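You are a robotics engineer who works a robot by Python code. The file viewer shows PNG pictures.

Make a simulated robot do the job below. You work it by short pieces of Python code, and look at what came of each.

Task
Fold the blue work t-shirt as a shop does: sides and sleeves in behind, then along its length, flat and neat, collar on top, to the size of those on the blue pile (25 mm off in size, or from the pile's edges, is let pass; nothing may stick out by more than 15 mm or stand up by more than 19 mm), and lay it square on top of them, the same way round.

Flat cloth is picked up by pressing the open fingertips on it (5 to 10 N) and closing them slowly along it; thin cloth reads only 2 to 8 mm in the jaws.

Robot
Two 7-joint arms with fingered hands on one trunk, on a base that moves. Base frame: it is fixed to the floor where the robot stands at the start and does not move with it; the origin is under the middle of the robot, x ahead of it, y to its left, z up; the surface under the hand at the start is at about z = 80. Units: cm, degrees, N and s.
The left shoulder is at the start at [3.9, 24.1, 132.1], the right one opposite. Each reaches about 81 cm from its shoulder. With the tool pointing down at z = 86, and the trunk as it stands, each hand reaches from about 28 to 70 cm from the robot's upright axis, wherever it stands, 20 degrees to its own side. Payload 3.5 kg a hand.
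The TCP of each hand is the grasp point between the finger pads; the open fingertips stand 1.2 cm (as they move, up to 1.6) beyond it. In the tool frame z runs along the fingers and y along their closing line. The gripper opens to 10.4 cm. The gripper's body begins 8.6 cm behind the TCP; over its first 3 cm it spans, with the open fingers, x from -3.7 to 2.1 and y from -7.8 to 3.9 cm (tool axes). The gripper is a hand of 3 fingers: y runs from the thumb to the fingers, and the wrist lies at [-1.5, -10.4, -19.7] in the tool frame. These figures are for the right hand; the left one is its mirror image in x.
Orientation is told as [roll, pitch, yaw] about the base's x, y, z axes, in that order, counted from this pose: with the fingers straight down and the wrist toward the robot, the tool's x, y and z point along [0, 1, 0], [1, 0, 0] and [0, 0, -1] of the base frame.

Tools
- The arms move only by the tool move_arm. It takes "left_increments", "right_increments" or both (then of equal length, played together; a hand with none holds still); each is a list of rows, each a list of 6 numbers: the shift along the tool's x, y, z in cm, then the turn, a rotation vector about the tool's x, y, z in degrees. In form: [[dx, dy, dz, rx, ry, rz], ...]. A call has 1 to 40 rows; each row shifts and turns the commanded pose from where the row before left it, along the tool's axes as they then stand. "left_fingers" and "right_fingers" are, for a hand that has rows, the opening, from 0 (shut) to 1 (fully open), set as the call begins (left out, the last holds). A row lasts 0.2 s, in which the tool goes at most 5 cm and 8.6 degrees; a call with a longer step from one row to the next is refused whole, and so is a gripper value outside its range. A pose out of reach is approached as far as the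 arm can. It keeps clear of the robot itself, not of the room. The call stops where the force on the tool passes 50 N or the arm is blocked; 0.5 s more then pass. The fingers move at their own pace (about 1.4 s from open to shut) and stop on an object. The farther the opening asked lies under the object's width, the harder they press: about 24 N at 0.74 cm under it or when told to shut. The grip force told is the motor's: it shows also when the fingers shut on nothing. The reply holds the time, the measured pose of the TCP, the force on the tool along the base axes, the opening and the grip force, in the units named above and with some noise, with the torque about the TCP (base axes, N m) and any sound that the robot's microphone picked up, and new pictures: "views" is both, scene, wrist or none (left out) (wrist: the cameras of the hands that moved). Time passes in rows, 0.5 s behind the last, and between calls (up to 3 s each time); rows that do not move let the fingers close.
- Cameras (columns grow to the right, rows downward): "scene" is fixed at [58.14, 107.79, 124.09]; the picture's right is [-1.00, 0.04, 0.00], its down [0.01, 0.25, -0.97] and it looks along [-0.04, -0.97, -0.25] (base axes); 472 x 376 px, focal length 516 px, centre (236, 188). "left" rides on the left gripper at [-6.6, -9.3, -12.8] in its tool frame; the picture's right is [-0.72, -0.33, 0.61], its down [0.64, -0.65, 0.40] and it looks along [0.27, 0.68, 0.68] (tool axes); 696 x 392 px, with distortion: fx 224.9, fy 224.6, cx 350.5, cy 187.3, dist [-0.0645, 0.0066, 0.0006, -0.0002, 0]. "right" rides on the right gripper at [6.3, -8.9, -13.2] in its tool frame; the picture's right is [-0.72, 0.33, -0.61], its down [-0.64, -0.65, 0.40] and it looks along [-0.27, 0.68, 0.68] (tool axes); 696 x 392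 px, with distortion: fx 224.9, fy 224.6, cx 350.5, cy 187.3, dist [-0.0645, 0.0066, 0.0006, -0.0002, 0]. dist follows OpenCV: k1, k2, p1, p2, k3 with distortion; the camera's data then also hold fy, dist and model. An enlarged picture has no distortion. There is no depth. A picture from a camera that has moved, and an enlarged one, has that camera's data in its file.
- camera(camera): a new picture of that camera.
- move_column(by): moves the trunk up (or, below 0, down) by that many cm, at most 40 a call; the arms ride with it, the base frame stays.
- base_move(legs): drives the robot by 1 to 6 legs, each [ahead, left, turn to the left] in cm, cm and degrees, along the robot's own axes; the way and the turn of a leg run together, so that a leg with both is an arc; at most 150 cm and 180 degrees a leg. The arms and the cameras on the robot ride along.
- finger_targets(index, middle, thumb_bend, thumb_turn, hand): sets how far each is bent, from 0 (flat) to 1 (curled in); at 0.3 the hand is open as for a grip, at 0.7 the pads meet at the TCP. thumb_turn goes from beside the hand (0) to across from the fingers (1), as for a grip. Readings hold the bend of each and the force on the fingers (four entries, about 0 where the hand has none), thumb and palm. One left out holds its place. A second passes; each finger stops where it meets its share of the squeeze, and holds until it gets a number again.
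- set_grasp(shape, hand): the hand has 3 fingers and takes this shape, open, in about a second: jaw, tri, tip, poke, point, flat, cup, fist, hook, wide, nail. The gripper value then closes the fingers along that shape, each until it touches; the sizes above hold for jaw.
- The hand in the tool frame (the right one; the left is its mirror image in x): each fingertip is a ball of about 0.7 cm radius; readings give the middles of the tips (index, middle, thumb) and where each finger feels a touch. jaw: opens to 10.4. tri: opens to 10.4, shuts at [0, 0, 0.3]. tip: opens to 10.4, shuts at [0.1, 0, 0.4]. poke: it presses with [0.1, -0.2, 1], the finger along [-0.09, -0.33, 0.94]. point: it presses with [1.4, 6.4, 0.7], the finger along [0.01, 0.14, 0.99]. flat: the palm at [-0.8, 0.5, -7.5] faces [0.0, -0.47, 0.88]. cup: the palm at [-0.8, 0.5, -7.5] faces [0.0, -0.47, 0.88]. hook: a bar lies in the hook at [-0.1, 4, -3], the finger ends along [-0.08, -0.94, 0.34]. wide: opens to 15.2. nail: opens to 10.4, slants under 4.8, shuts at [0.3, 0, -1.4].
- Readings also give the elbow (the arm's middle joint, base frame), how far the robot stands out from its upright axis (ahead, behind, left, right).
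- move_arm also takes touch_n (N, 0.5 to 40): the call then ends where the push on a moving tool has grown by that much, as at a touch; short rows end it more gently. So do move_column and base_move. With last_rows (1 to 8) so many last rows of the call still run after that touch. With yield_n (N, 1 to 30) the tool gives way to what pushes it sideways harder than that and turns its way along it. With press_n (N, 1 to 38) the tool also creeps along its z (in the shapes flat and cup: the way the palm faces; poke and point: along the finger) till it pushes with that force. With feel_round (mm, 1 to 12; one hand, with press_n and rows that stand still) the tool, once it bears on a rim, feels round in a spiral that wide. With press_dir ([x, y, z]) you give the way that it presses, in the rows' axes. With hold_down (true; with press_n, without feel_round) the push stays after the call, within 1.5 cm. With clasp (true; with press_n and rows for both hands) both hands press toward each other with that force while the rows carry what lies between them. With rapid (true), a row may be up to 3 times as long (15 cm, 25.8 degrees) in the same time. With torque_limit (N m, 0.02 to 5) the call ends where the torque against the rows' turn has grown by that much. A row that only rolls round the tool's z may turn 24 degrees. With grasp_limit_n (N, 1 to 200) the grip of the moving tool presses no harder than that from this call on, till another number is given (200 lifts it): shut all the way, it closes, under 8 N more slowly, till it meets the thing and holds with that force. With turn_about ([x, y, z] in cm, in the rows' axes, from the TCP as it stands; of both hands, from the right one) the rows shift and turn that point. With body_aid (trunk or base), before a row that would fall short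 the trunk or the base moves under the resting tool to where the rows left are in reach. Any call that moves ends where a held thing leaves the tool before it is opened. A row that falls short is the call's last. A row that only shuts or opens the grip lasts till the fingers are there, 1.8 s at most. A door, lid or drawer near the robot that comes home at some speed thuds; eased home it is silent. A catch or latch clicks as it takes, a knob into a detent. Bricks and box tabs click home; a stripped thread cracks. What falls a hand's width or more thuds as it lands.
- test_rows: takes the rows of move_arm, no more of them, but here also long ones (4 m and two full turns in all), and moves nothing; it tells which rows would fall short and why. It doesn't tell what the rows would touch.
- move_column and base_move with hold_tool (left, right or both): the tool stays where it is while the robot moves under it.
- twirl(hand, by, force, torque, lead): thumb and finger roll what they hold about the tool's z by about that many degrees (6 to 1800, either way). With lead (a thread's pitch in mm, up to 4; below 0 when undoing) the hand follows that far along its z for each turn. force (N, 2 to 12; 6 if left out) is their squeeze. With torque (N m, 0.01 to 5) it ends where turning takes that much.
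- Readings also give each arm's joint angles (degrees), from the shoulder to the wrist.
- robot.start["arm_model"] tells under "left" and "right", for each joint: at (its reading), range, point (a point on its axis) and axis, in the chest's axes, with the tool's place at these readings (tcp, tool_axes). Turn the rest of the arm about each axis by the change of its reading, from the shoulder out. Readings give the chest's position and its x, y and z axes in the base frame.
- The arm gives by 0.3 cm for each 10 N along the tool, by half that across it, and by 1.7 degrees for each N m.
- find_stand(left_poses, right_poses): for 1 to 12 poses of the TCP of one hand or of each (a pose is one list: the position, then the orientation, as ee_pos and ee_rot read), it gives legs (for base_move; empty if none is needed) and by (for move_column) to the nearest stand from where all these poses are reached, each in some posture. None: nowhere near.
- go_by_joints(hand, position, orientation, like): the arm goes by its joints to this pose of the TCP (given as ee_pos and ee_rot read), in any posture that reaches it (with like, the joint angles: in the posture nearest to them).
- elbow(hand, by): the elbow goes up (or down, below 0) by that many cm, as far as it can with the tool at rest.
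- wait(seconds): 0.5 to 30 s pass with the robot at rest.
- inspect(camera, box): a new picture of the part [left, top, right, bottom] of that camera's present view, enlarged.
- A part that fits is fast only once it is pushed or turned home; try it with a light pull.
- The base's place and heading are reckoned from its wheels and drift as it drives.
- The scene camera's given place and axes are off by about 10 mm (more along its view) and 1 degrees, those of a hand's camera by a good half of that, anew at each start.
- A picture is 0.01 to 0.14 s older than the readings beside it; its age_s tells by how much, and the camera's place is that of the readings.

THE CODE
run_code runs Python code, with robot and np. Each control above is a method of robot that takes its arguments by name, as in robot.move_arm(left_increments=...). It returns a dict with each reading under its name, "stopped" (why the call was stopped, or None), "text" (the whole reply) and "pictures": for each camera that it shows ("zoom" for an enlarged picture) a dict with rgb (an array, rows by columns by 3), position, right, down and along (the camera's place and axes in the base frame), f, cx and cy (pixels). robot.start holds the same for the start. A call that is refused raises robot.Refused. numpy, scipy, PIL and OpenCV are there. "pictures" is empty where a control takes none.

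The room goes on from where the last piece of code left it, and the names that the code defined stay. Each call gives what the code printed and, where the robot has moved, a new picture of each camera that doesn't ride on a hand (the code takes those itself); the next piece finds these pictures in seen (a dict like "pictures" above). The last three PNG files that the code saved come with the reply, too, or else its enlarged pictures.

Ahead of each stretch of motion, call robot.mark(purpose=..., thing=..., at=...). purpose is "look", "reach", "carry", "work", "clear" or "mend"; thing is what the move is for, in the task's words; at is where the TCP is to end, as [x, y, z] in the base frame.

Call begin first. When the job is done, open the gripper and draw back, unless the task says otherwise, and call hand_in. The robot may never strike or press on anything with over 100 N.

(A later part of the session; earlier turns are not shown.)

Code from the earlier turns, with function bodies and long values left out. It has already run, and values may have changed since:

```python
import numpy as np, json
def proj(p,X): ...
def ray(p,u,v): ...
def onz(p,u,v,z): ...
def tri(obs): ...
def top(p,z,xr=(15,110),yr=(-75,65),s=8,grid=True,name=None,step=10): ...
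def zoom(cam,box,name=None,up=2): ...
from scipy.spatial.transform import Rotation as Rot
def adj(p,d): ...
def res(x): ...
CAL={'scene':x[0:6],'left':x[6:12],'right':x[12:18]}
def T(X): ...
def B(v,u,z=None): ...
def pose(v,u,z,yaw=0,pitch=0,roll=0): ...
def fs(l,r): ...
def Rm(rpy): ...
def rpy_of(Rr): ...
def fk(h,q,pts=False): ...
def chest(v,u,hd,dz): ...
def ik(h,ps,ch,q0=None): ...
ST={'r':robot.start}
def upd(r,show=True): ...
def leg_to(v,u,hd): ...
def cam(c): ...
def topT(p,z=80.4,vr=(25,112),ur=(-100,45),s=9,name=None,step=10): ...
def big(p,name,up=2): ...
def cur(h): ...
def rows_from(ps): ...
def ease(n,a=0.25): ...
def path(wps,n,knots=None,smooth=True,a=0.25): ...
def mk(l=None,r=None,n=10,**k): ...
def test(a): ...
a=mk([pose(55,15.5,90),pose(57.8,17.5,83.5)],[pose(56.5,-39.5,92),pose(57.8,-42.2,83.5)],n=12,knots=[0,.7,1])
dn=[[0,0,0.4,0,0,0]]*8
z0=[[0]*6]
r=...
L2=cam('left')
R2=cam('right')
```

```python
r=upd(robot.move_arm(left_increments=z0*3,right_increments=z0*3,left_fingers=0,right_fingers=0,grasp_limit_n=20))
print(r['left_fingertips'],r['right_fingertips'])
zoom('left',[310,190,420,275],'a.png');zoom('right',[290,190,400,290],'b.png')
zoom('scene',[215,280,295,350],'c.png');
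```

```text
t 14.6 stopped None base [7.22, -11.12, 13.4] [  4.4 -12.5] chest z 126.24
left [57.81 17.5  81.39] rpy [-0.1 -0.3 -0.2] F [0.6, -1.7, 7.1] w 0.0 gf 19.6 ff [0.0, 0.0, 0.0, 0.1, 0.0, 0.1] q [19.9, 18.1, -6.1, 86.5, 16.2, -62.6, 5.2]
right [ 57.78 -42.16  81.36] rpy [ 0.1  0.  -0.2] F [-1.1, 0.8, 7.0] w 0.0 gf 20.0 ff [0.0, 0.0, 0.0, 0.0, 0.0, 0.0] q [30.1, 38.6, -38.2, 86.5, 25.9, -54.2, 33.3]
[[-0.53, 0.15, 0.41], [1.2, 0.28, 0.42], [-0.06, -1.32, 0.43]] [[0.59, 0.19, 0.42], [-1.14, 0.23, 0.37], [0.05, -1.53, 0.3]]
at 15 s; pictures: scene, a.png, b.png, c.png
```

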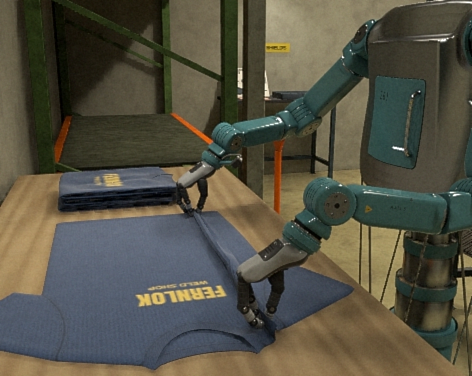

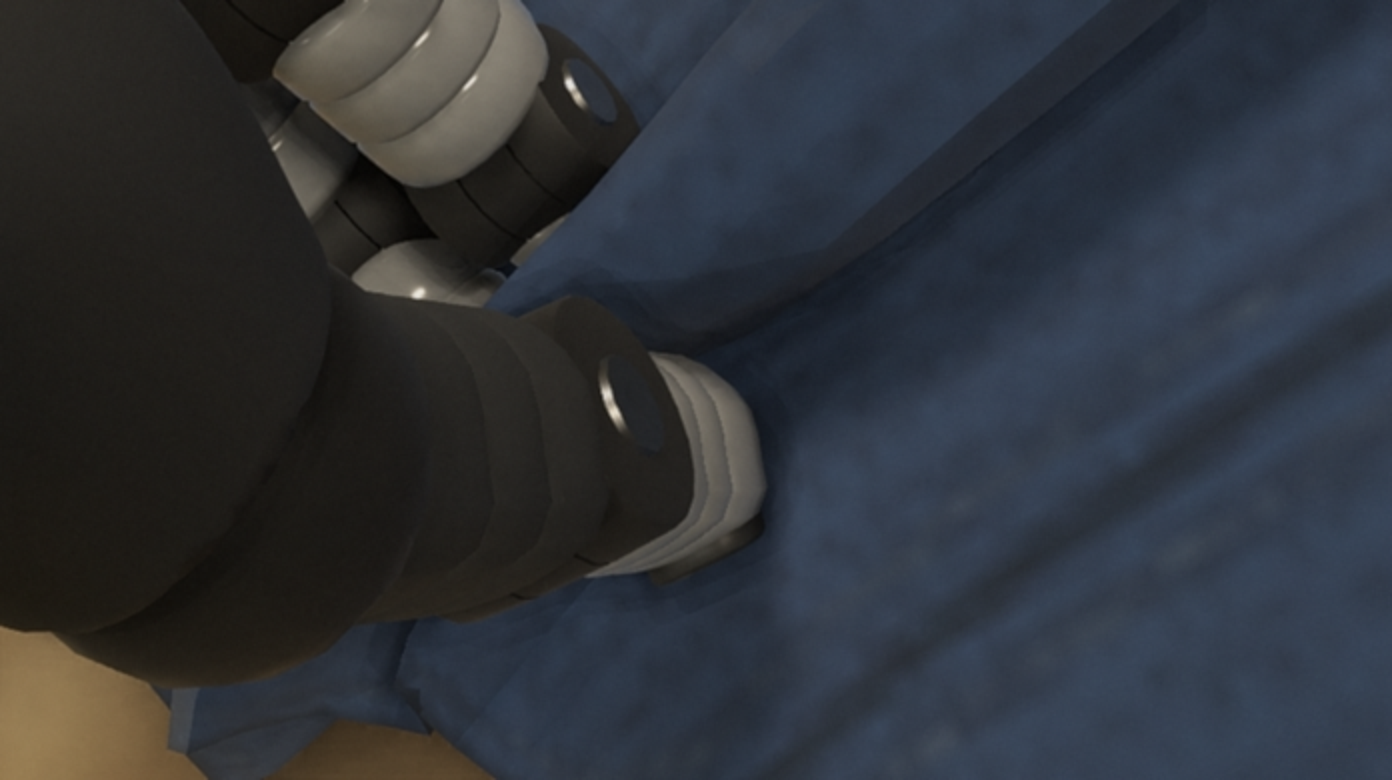

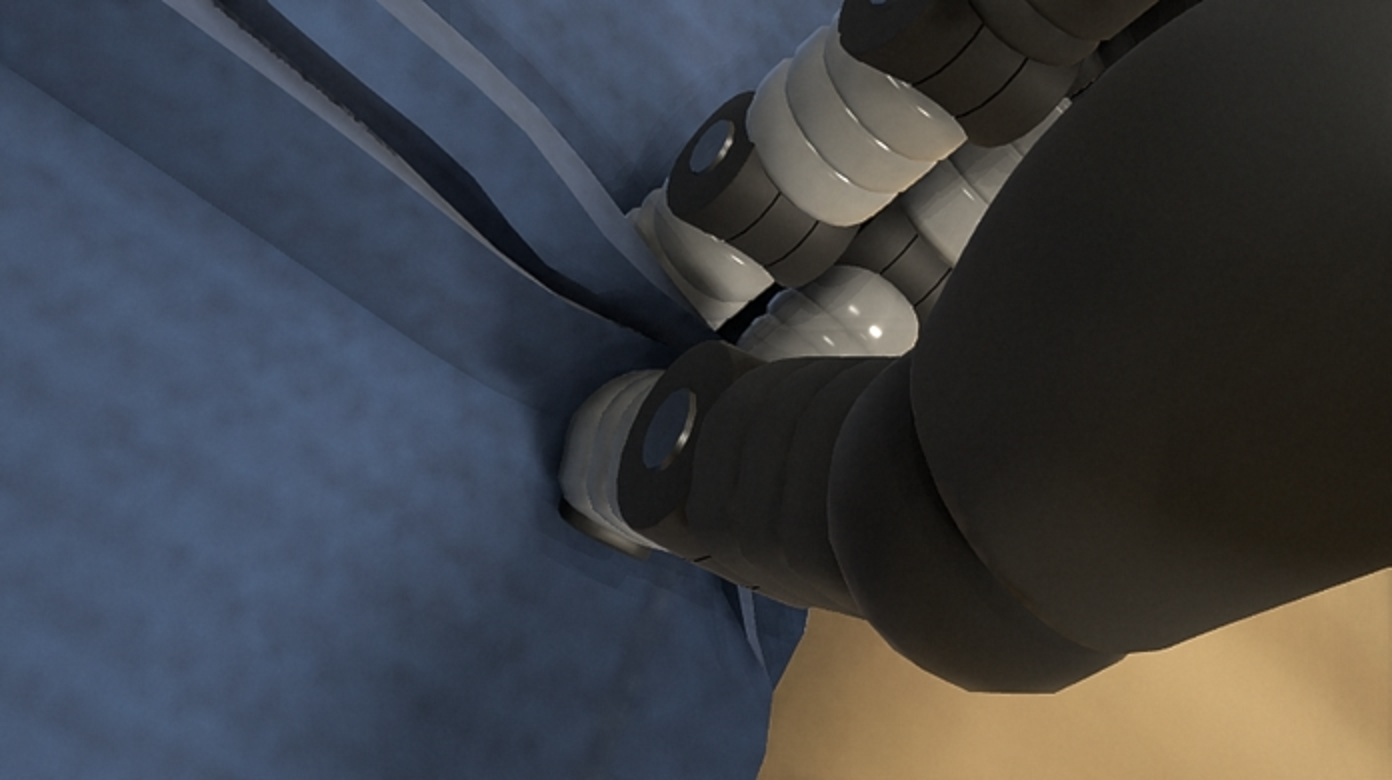

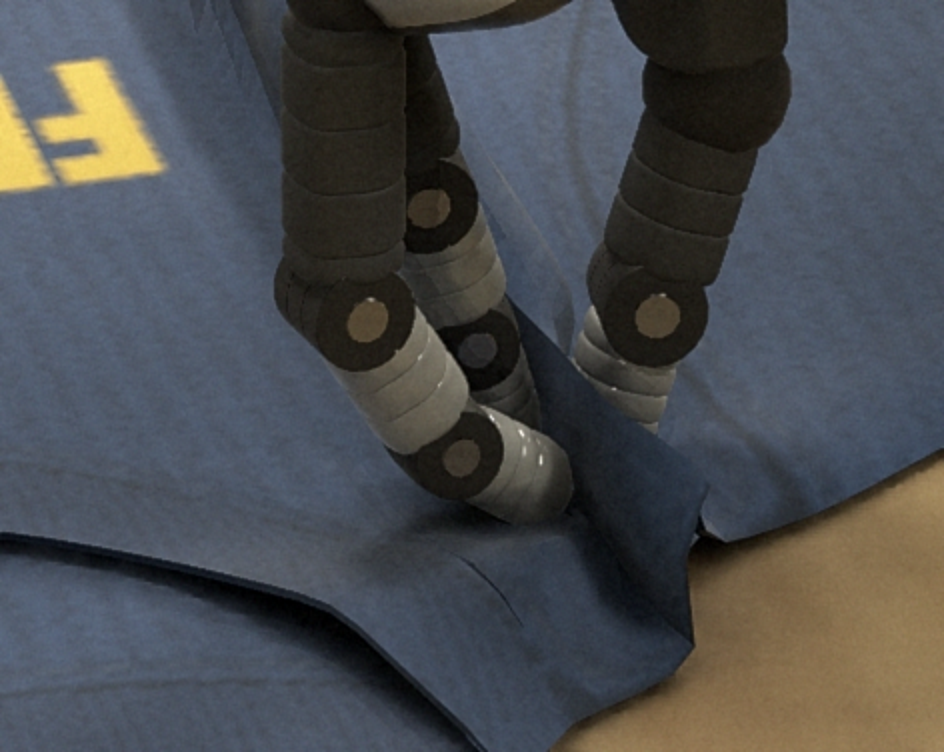

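```python
robot.mark(purpose='work',thing='blue work t-shirt, fold the near side and sleeve in behind',at=B(39,17.7,82).tolist())
a=mk([pose(59,17.7,88.5)],[pose(59,-42.4,88.5)],n=6)
r=upd(robot.move_arm(**a))
def look(sbox=None):
    global Lc,Rc
    Lc=cam('left');Rc=cam('right');big(Lc,'a.png');big(Rc,'b.png')
    if sbox: return adj(zoom('scene',sbox,'c.png'),CAL['scene'])
look([100,140,380,376]);
```

```text
t 16.2 stopped None base [7.22, -11.12, 13.4] [  4.4 -12.5] chest z 126.23
left [59.02 17.7  88.1 ] rpy [ 0.1  0.4 -0.2] F [0.1, -0.9, -0.9] w 0.0 gf 20.1 ff [0.1, 0.1, 0.1, 0.0, 0.0, 0.0] q [25.3, 19.8, -5.6, 93.1, 17.7, -74.9, 6.5]
right [ 59.08 -42.43  88.1 ] rpy [0.  0.  0.3] F [-0.1, 0.5, -0.6] w 0.0 gf 19.6 ff [0.0, 0.0, 0.0, 0.1, 0.0, 0.1] q [35.2, 41.5, -36.0, 93.2, 31.2, -63.8, 31.6]
at 16 s; pictures: scene, a.png, b.png, c.png
```

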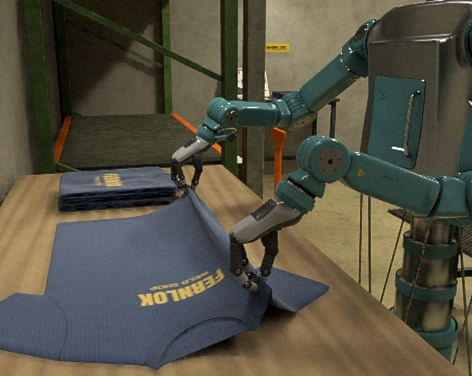

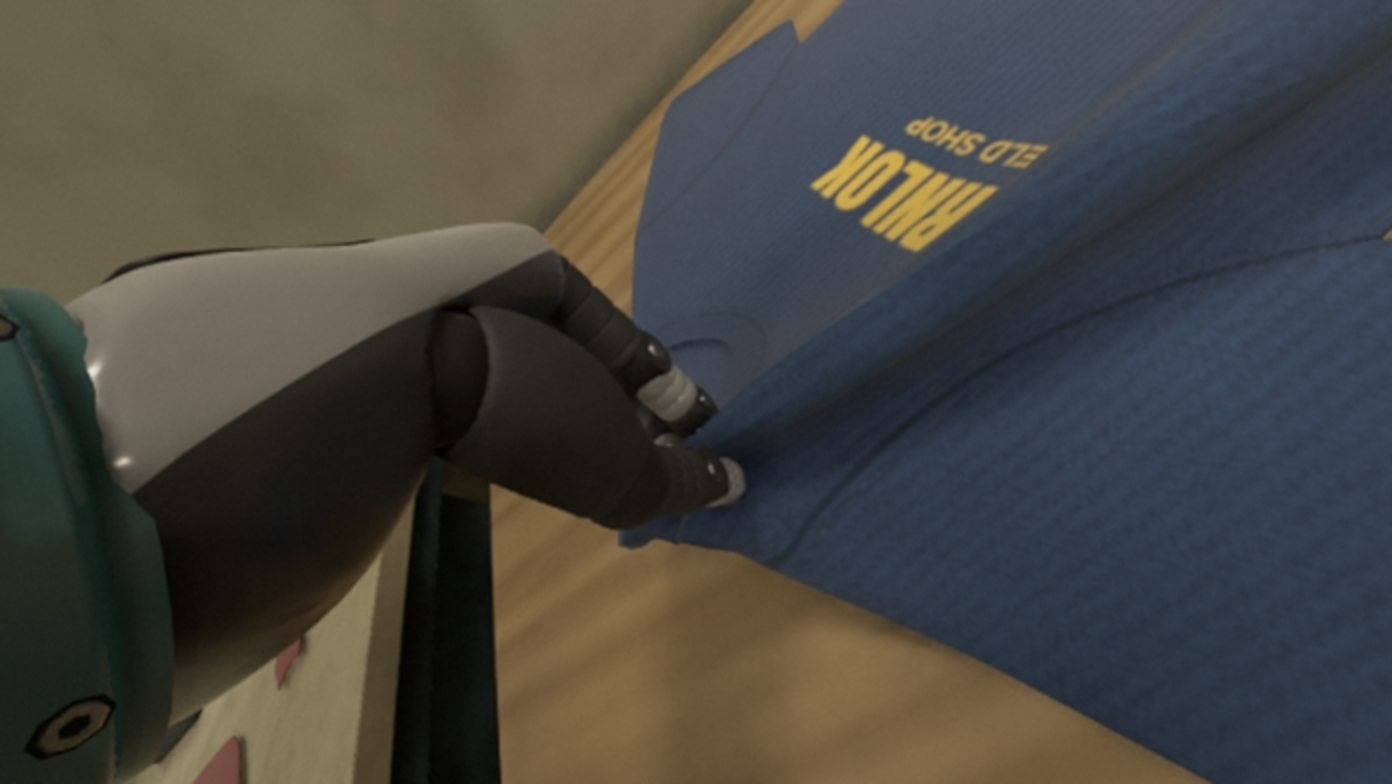

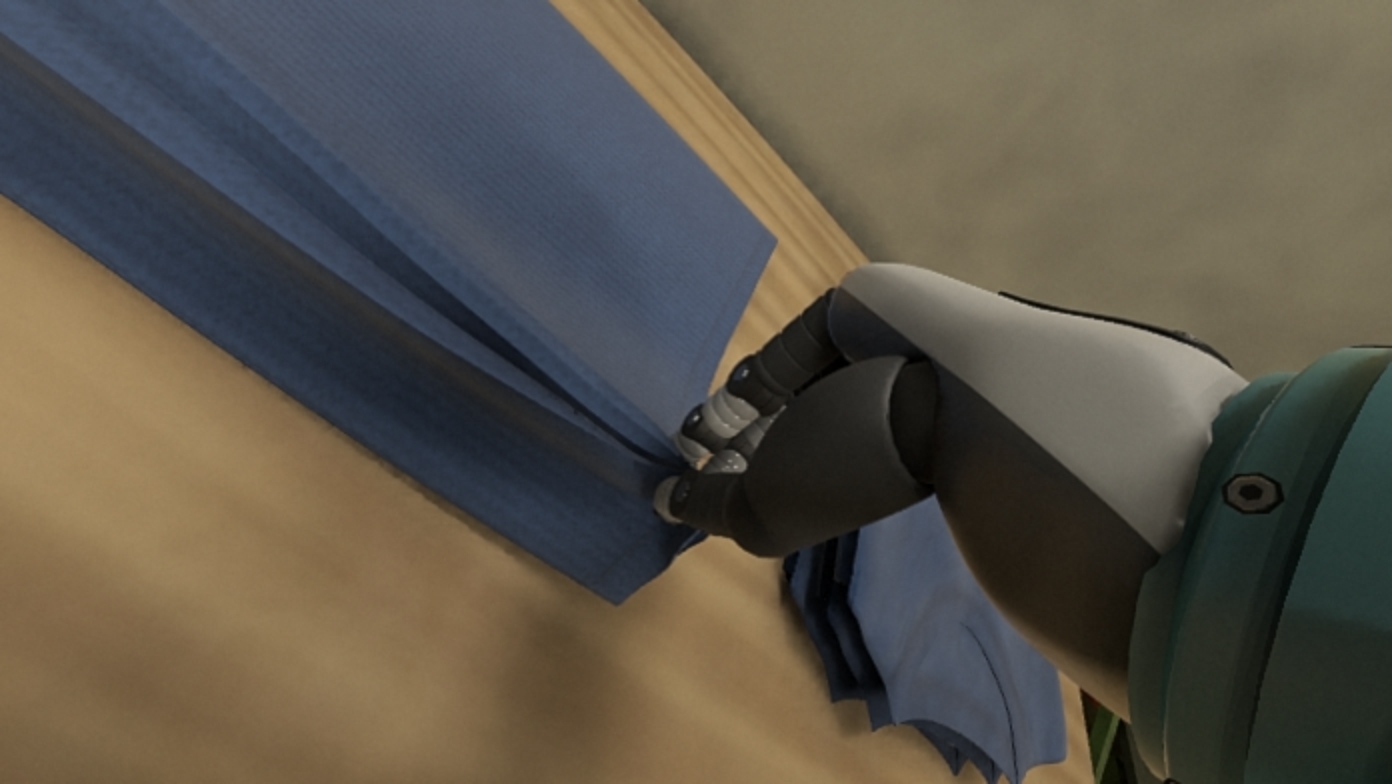

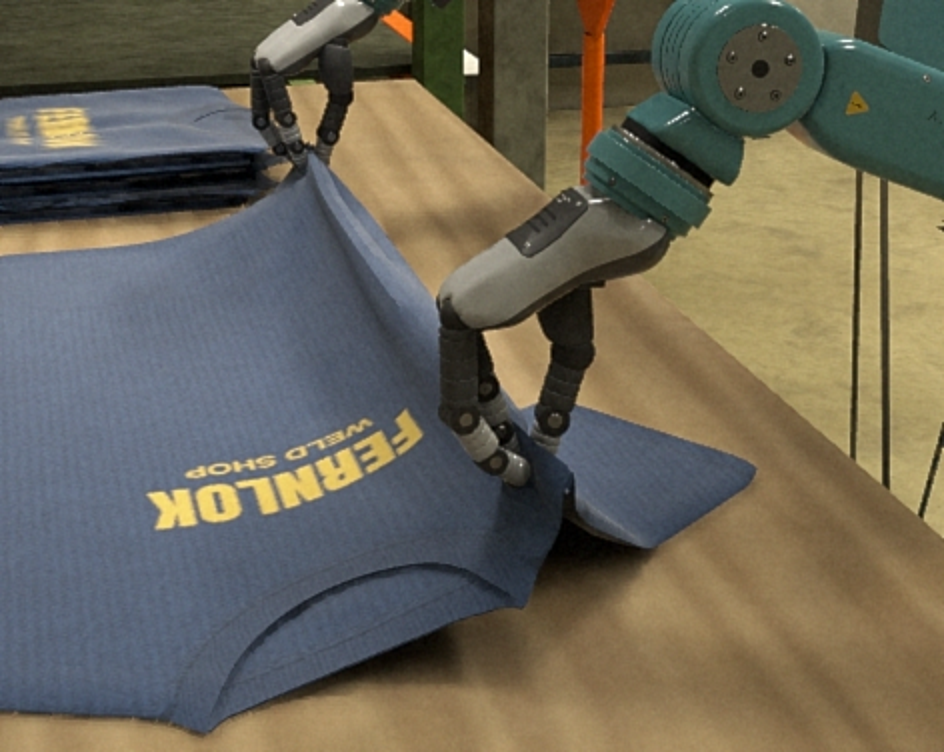

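```python
a=mk([pose(64,18.0,105)],[pose(64,-42.7,105)],n=12)
r=upd(robot.move_arm(**a))
look([100,100,380,376]);
```

```text
t 19.1 stopped None base [7.22, -11.12, 13.4] [  4.4 -12.5] chest z 126.23
left [ 64.01  17.96 104.89] rpy [-0.1  0.1  0.3] F [0.2, -1.2, -1.1] w 0.0 gf 20.6 ff [0.0, 0.0, 0.0, 0.0, 0.0, 0.0] q [49.6, 20.4, -6.9, 90.3, 20.9, -95.6, 6.9]
right [ 64.01 -42.68 105.02] rpy [ 0.1  0.1 -0.3] F [-0.2, 1.1, -0.7] w 0.0 gf 19.9 ff [0.1, 0.1, 0.1, 0.0, 0.1, 0.0] q [57.8, 38.5, -32.9, 90.3, 40.8, -84.7, 25.6]
at 20 s; pictures: scene, a.png, b.png, c.png
```

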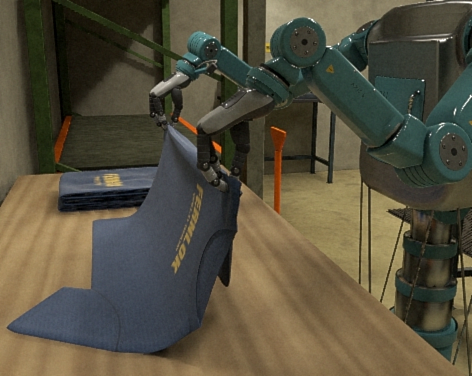

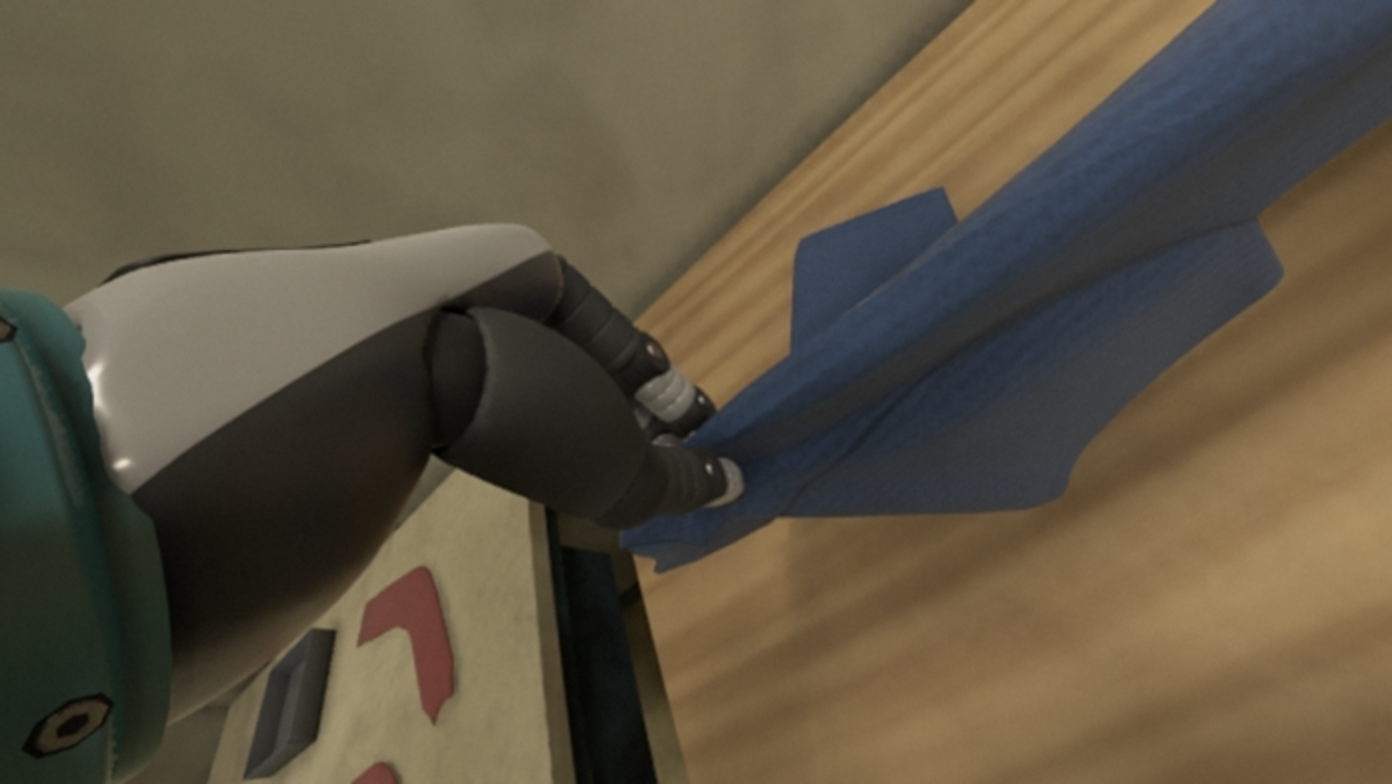

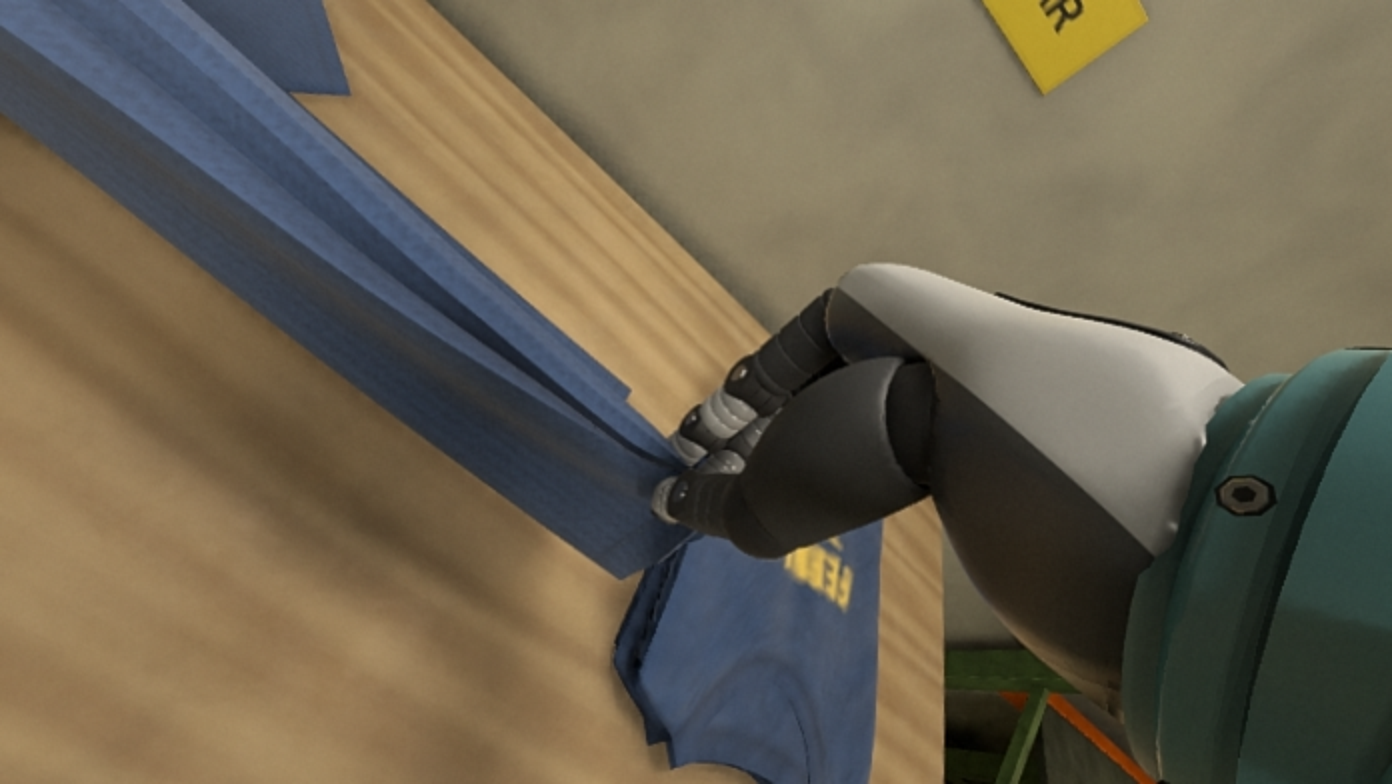

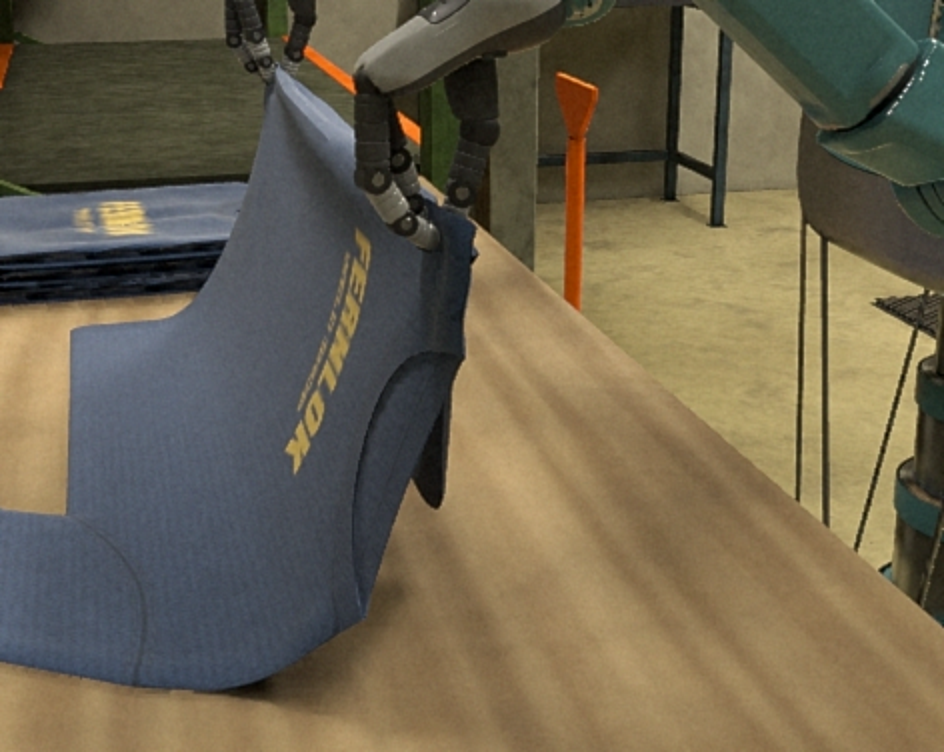

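```python
Sz=adj(zoom('scene',[100,100,380,376]),CAL['scene'])
X,e=tri([(Sz,437/2,506/2),(Lc,1058/2,498/2)]);print(T(X).round(1),e)
for n,(u,v) in {'hem far':(71,329),'armpit far':(66,514)}.items(): print(n,T(onz(Sz,u/2,v/2,80.4)).round(1))
for n,(u,v) in {'armpit far':(290,94),'sleeve low':(350,95),'hem':(630,389)}.items(): print(n,T(onz(Rc,u/2,v/2,80.4)).round(1))
```

```text
[60.9  7.5 83.4] [[0.7, 0.2], [-0.3, -0.7]]
hem far [ 84.2 -45.8  80.4]
armpit far [84.7 -3.9 80.4]
armpit far [84.7 -4.1 80.4]
sleeve low [89.4 -5.8 80.4]
hem [ 84.1 -45.2  80.4]
at 20 s; pictures: 054_zoom.png
```

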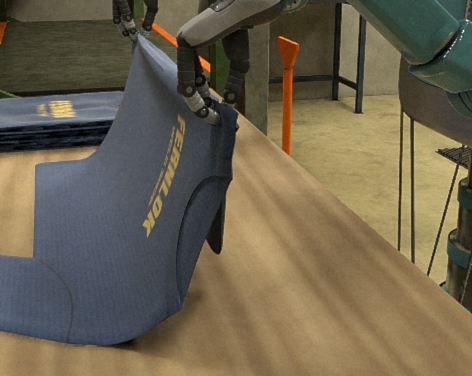

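```python
wp=[(63.3,101.9,0),(55.5,100.2,-3),(49.3,96,-7),(43.8,90,-11),(38.7,83.0,-15)]
a=mk([pose(v,18.0,z,pitch=p) for v,z,p in wp],[pose(v,-42.7,z,pitch=p) for v,z,p in wp],n=24,a=0.15)
test(a)
r=upd(robot.move_arm(**a))
look([190,150,420,376]);
```

```text
every row is in reach
left fingertips at the last pose, as now bent (base frame): [[33.8, 26.1, 82.7], [33.5, 27.9, 82.7], [32.3, 26.4, 82.3]]
right fingertips at the last pose, as now bent (base frame): [[47.8, -32.0, 82.6], [48.3, -33.8, 82.7], [46.3, -33.0, 82.3]]
t 25.0 stopped None base [7.22, -11.12, 13.4] [  4.4 -12.5] chest z 126.3
left [38.64 18.07 82.98] rpy [  0.1 -14.8   0.1] F [1.1, -1.2, -0.3] w 0.0 gf 19.9 ff [0.0, 0.1, 0.0, 0.0, 0.0, 0.0] q [-28.8, 14.7, 8.9, 126.4, 14.9, -41.8, 2.9]
right [ 38.64 -42.86  82.97] rpy [ -0.3 -14.6   0.2] F [0.1, 0.6, 1.0] w 0.0 gf 20.3 ff [0.0, 0.0, 0.0, 0.0, 0.0, 0.0] q [-22.7, 55.8, -21.2, 126.6, -17.7, -44.0, 70.1]
at 25 s; pictures: scene, a.png, b.png, c.png
```

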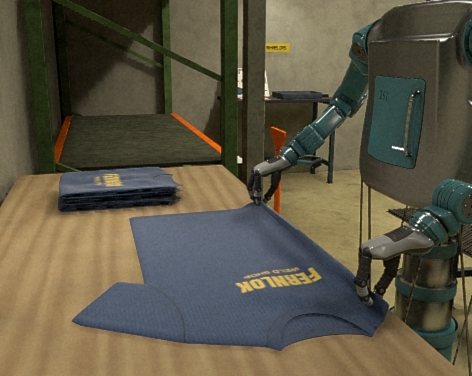

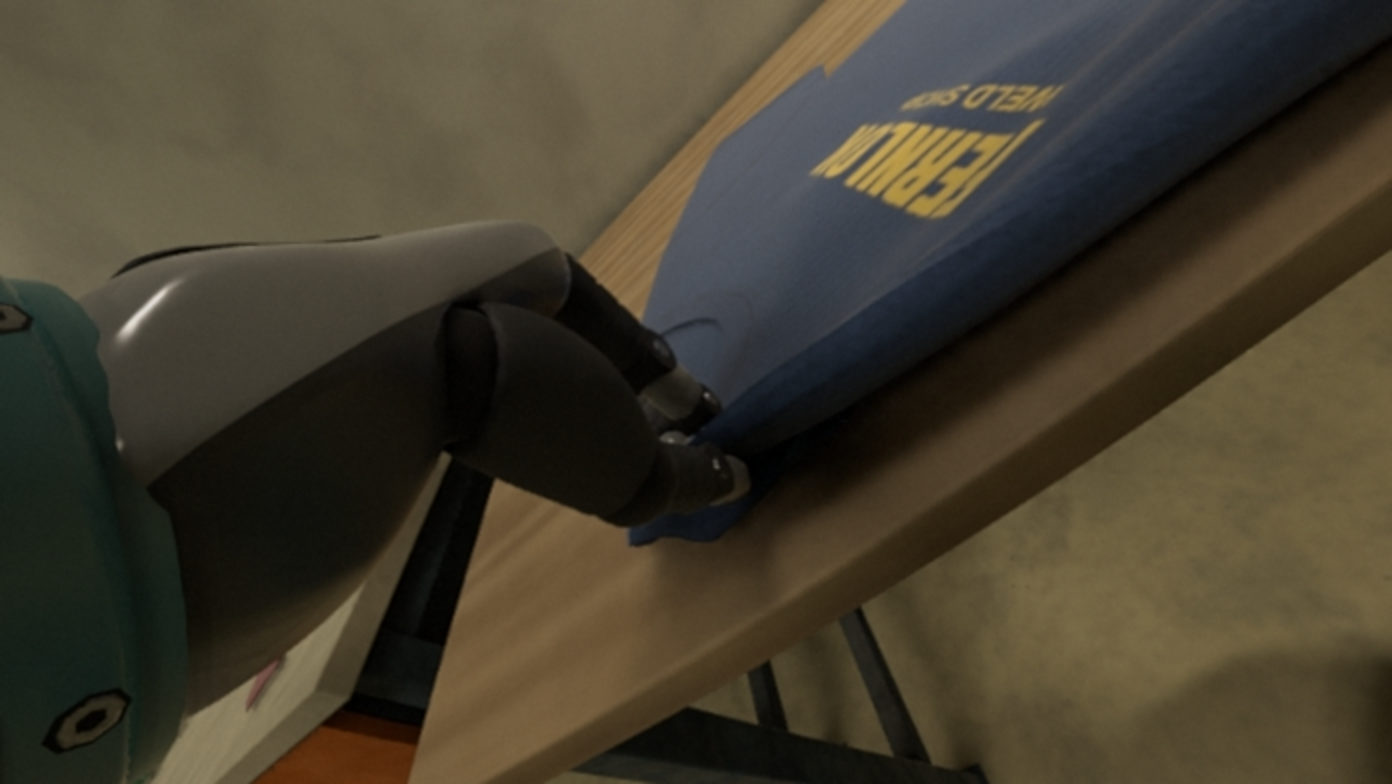

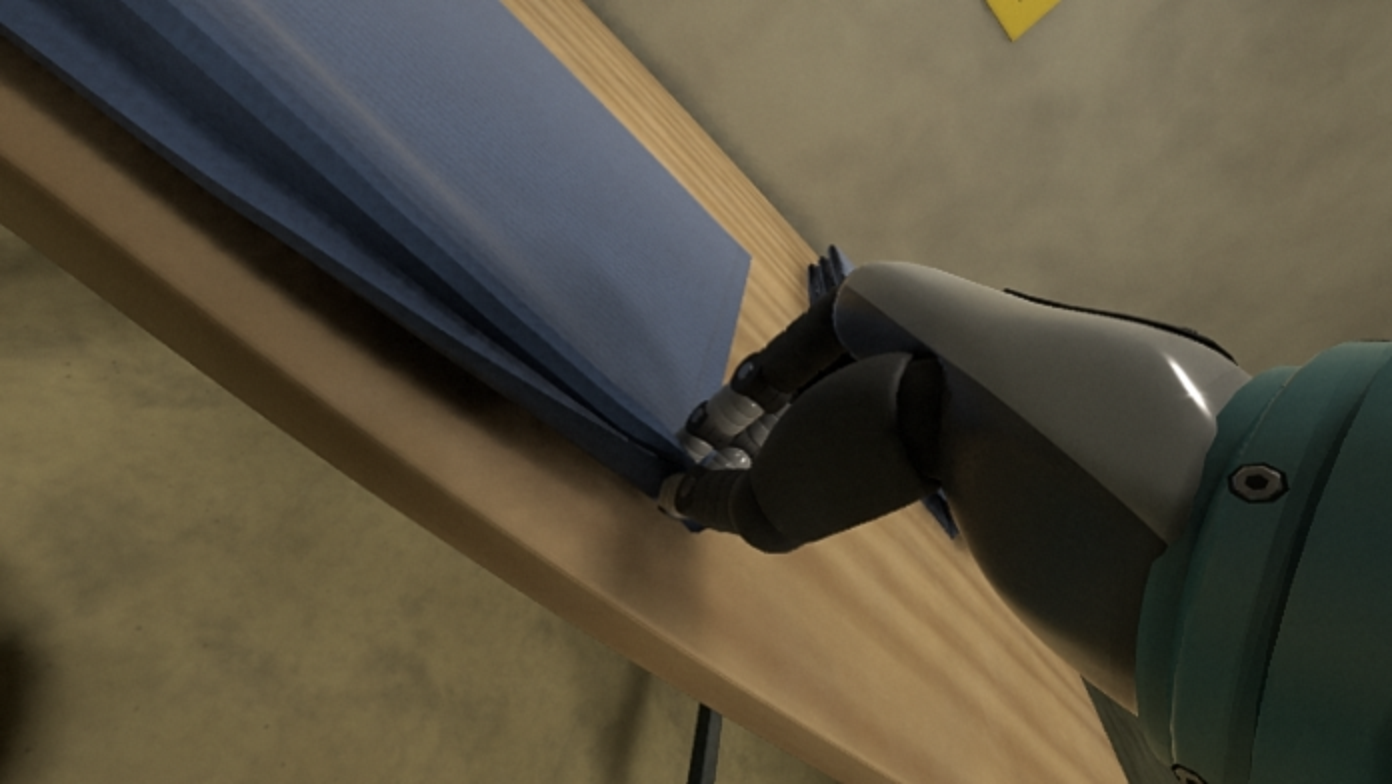

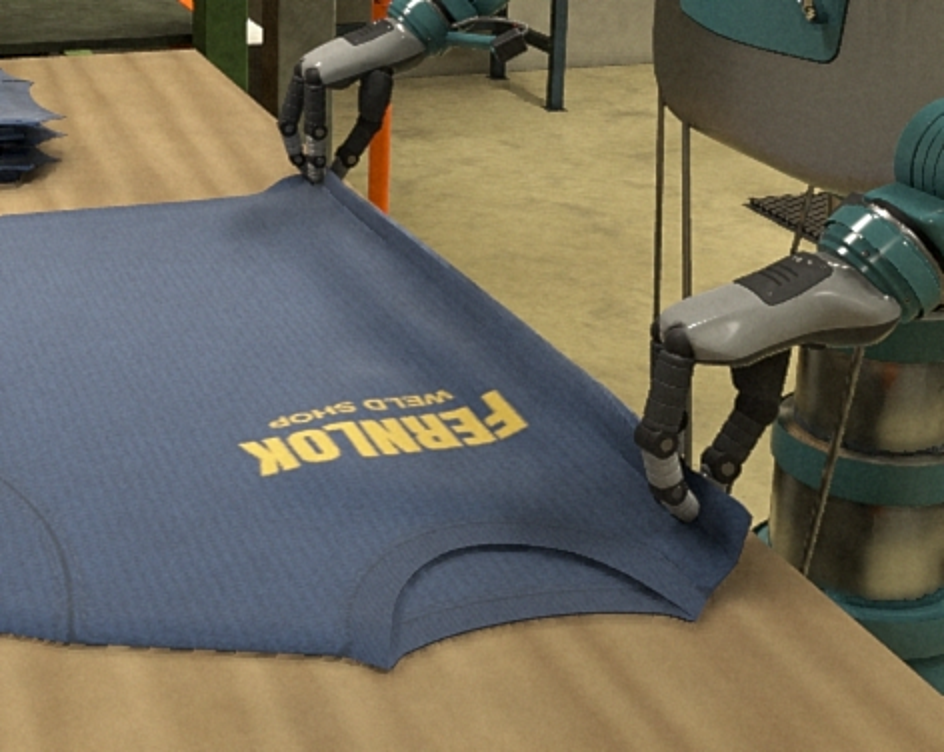

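```python
robot.mark(purpose='clear',thing='blue work t-shirt, near fold',at=B(44,17.5,92).tolist())
r=upd(robot.move_arm(left_increments=z0*3,right_increments=z0*3,left_fingers=0.42,right_fingers=0.42),False)
zoom('scene',[190,150,420,376],'d.png')
a=mk([pose(38.3,18,87,pitch=-12),pose(45,17.8,94,pitch=-5)],[pose(38.3,-42.7,87,pitch=-12),pose(45,-42.6,94,pitch=-5)],n=8)
r=upd(robot.move_arm(**a))
Lc=cam('left');Rc=cam('right')
def both(z=80.5,vr=(28,95),ur=(-55,35),s=12,step=5):
    topT(Lc,z,vr,ur,s,'a.png',step);topT(Rc,z,vr,ur,s,'b.png',step)
both(); zoom('scene',[190,170,420,376],'c.png');
```

```text
t 28.7 stopped None base [7.22, -11.12, 13.4] [  4.4 -12.5] chest z 126.26
left [44.99 17.76 94.07] rpy [ 0.1 -4.9 -0.1] F [-0.1, 0.2, 0.2] w 4.4 gf 0.0 ff [0.1, 0.0, 0.0, 0.1, 0.0, 0.0] q [-0.9, 23.7, 6.6, 133.6, 20.7, -85.1, 11.7]
right [ 45.07 -42.67  93.94] rpy [ 0.2 -4.9 -0.1] F [0.3, -0.3, 0.4] w 4.25 gf 0.0 ff [0.0, 0.0, 0.1, 0.0, 0.0, 0.1] q [7.8, 64.2, -23.0, 133.3, 25.7, -67.0, 53.6]
at 29 s; pictures: scene, a.png, b.png, c.png
```

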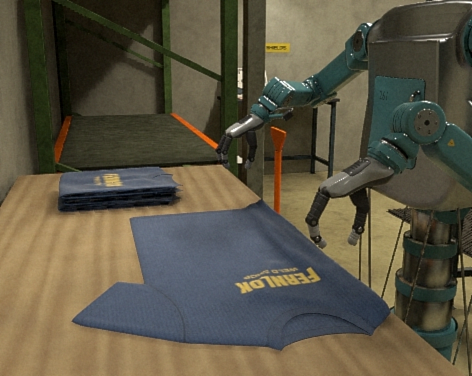

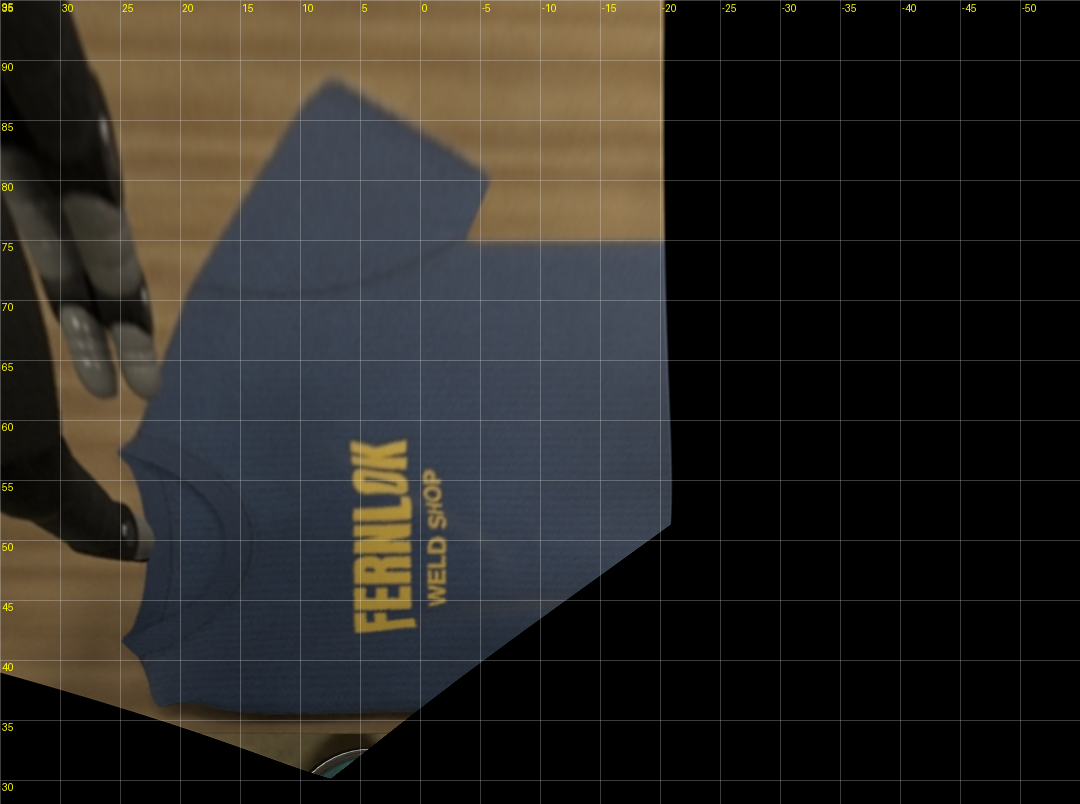

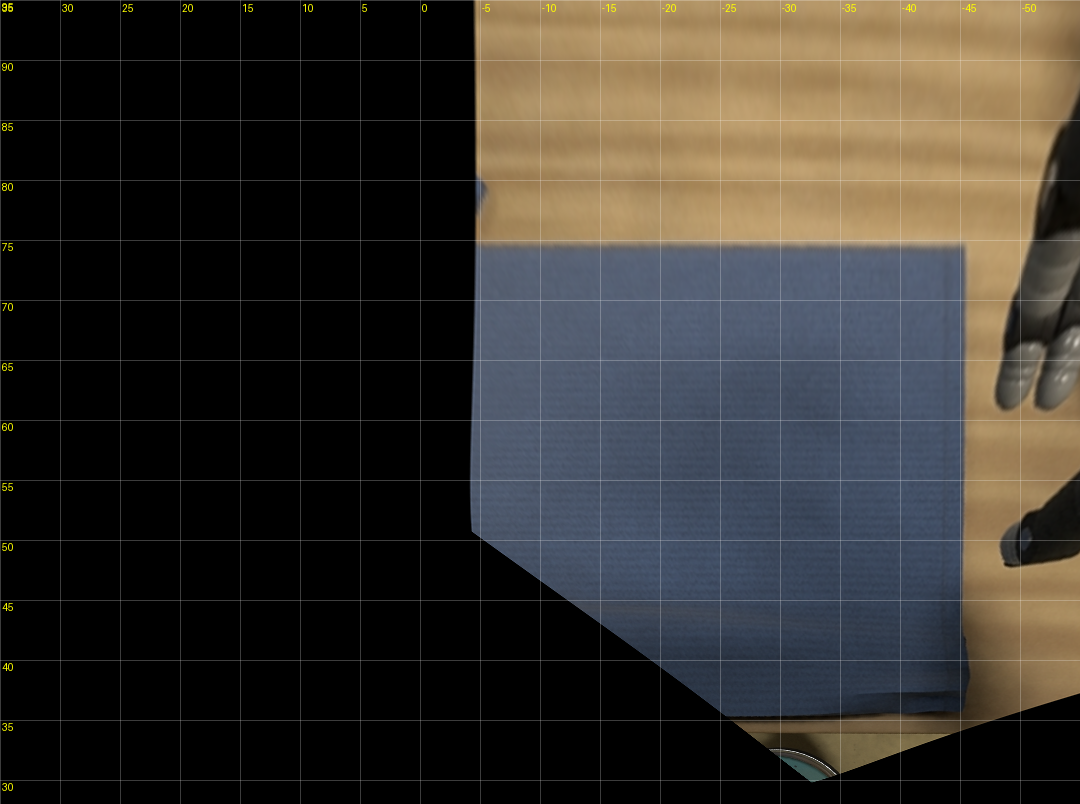

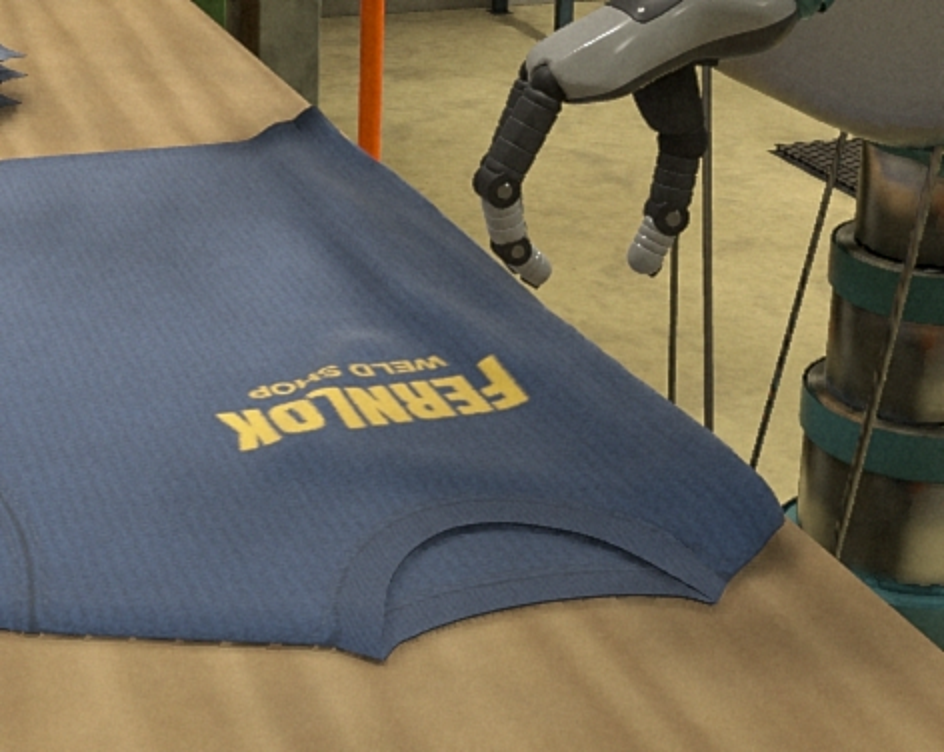

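```python
pc=proj(Rc,B(37,-42,81.5)); print(pc)
Zr=adj(zoom('right',[int(pc[0]-70),int(pc[1]-50),int(pc[0]+50),int(pc[1]+40)],'a.png'),CAL['right'])
Zs=adj(zoom('scene',[225,185,305,249],'b.png'),CAL['scene'])
Zs2=adj(zoom('scene',[320,275,400,345],'c.png'),CAL['scene'])
```

```text
[219.10368291 340.48287452]
at 29 s; pictures: a.png, b.png, c.png
```

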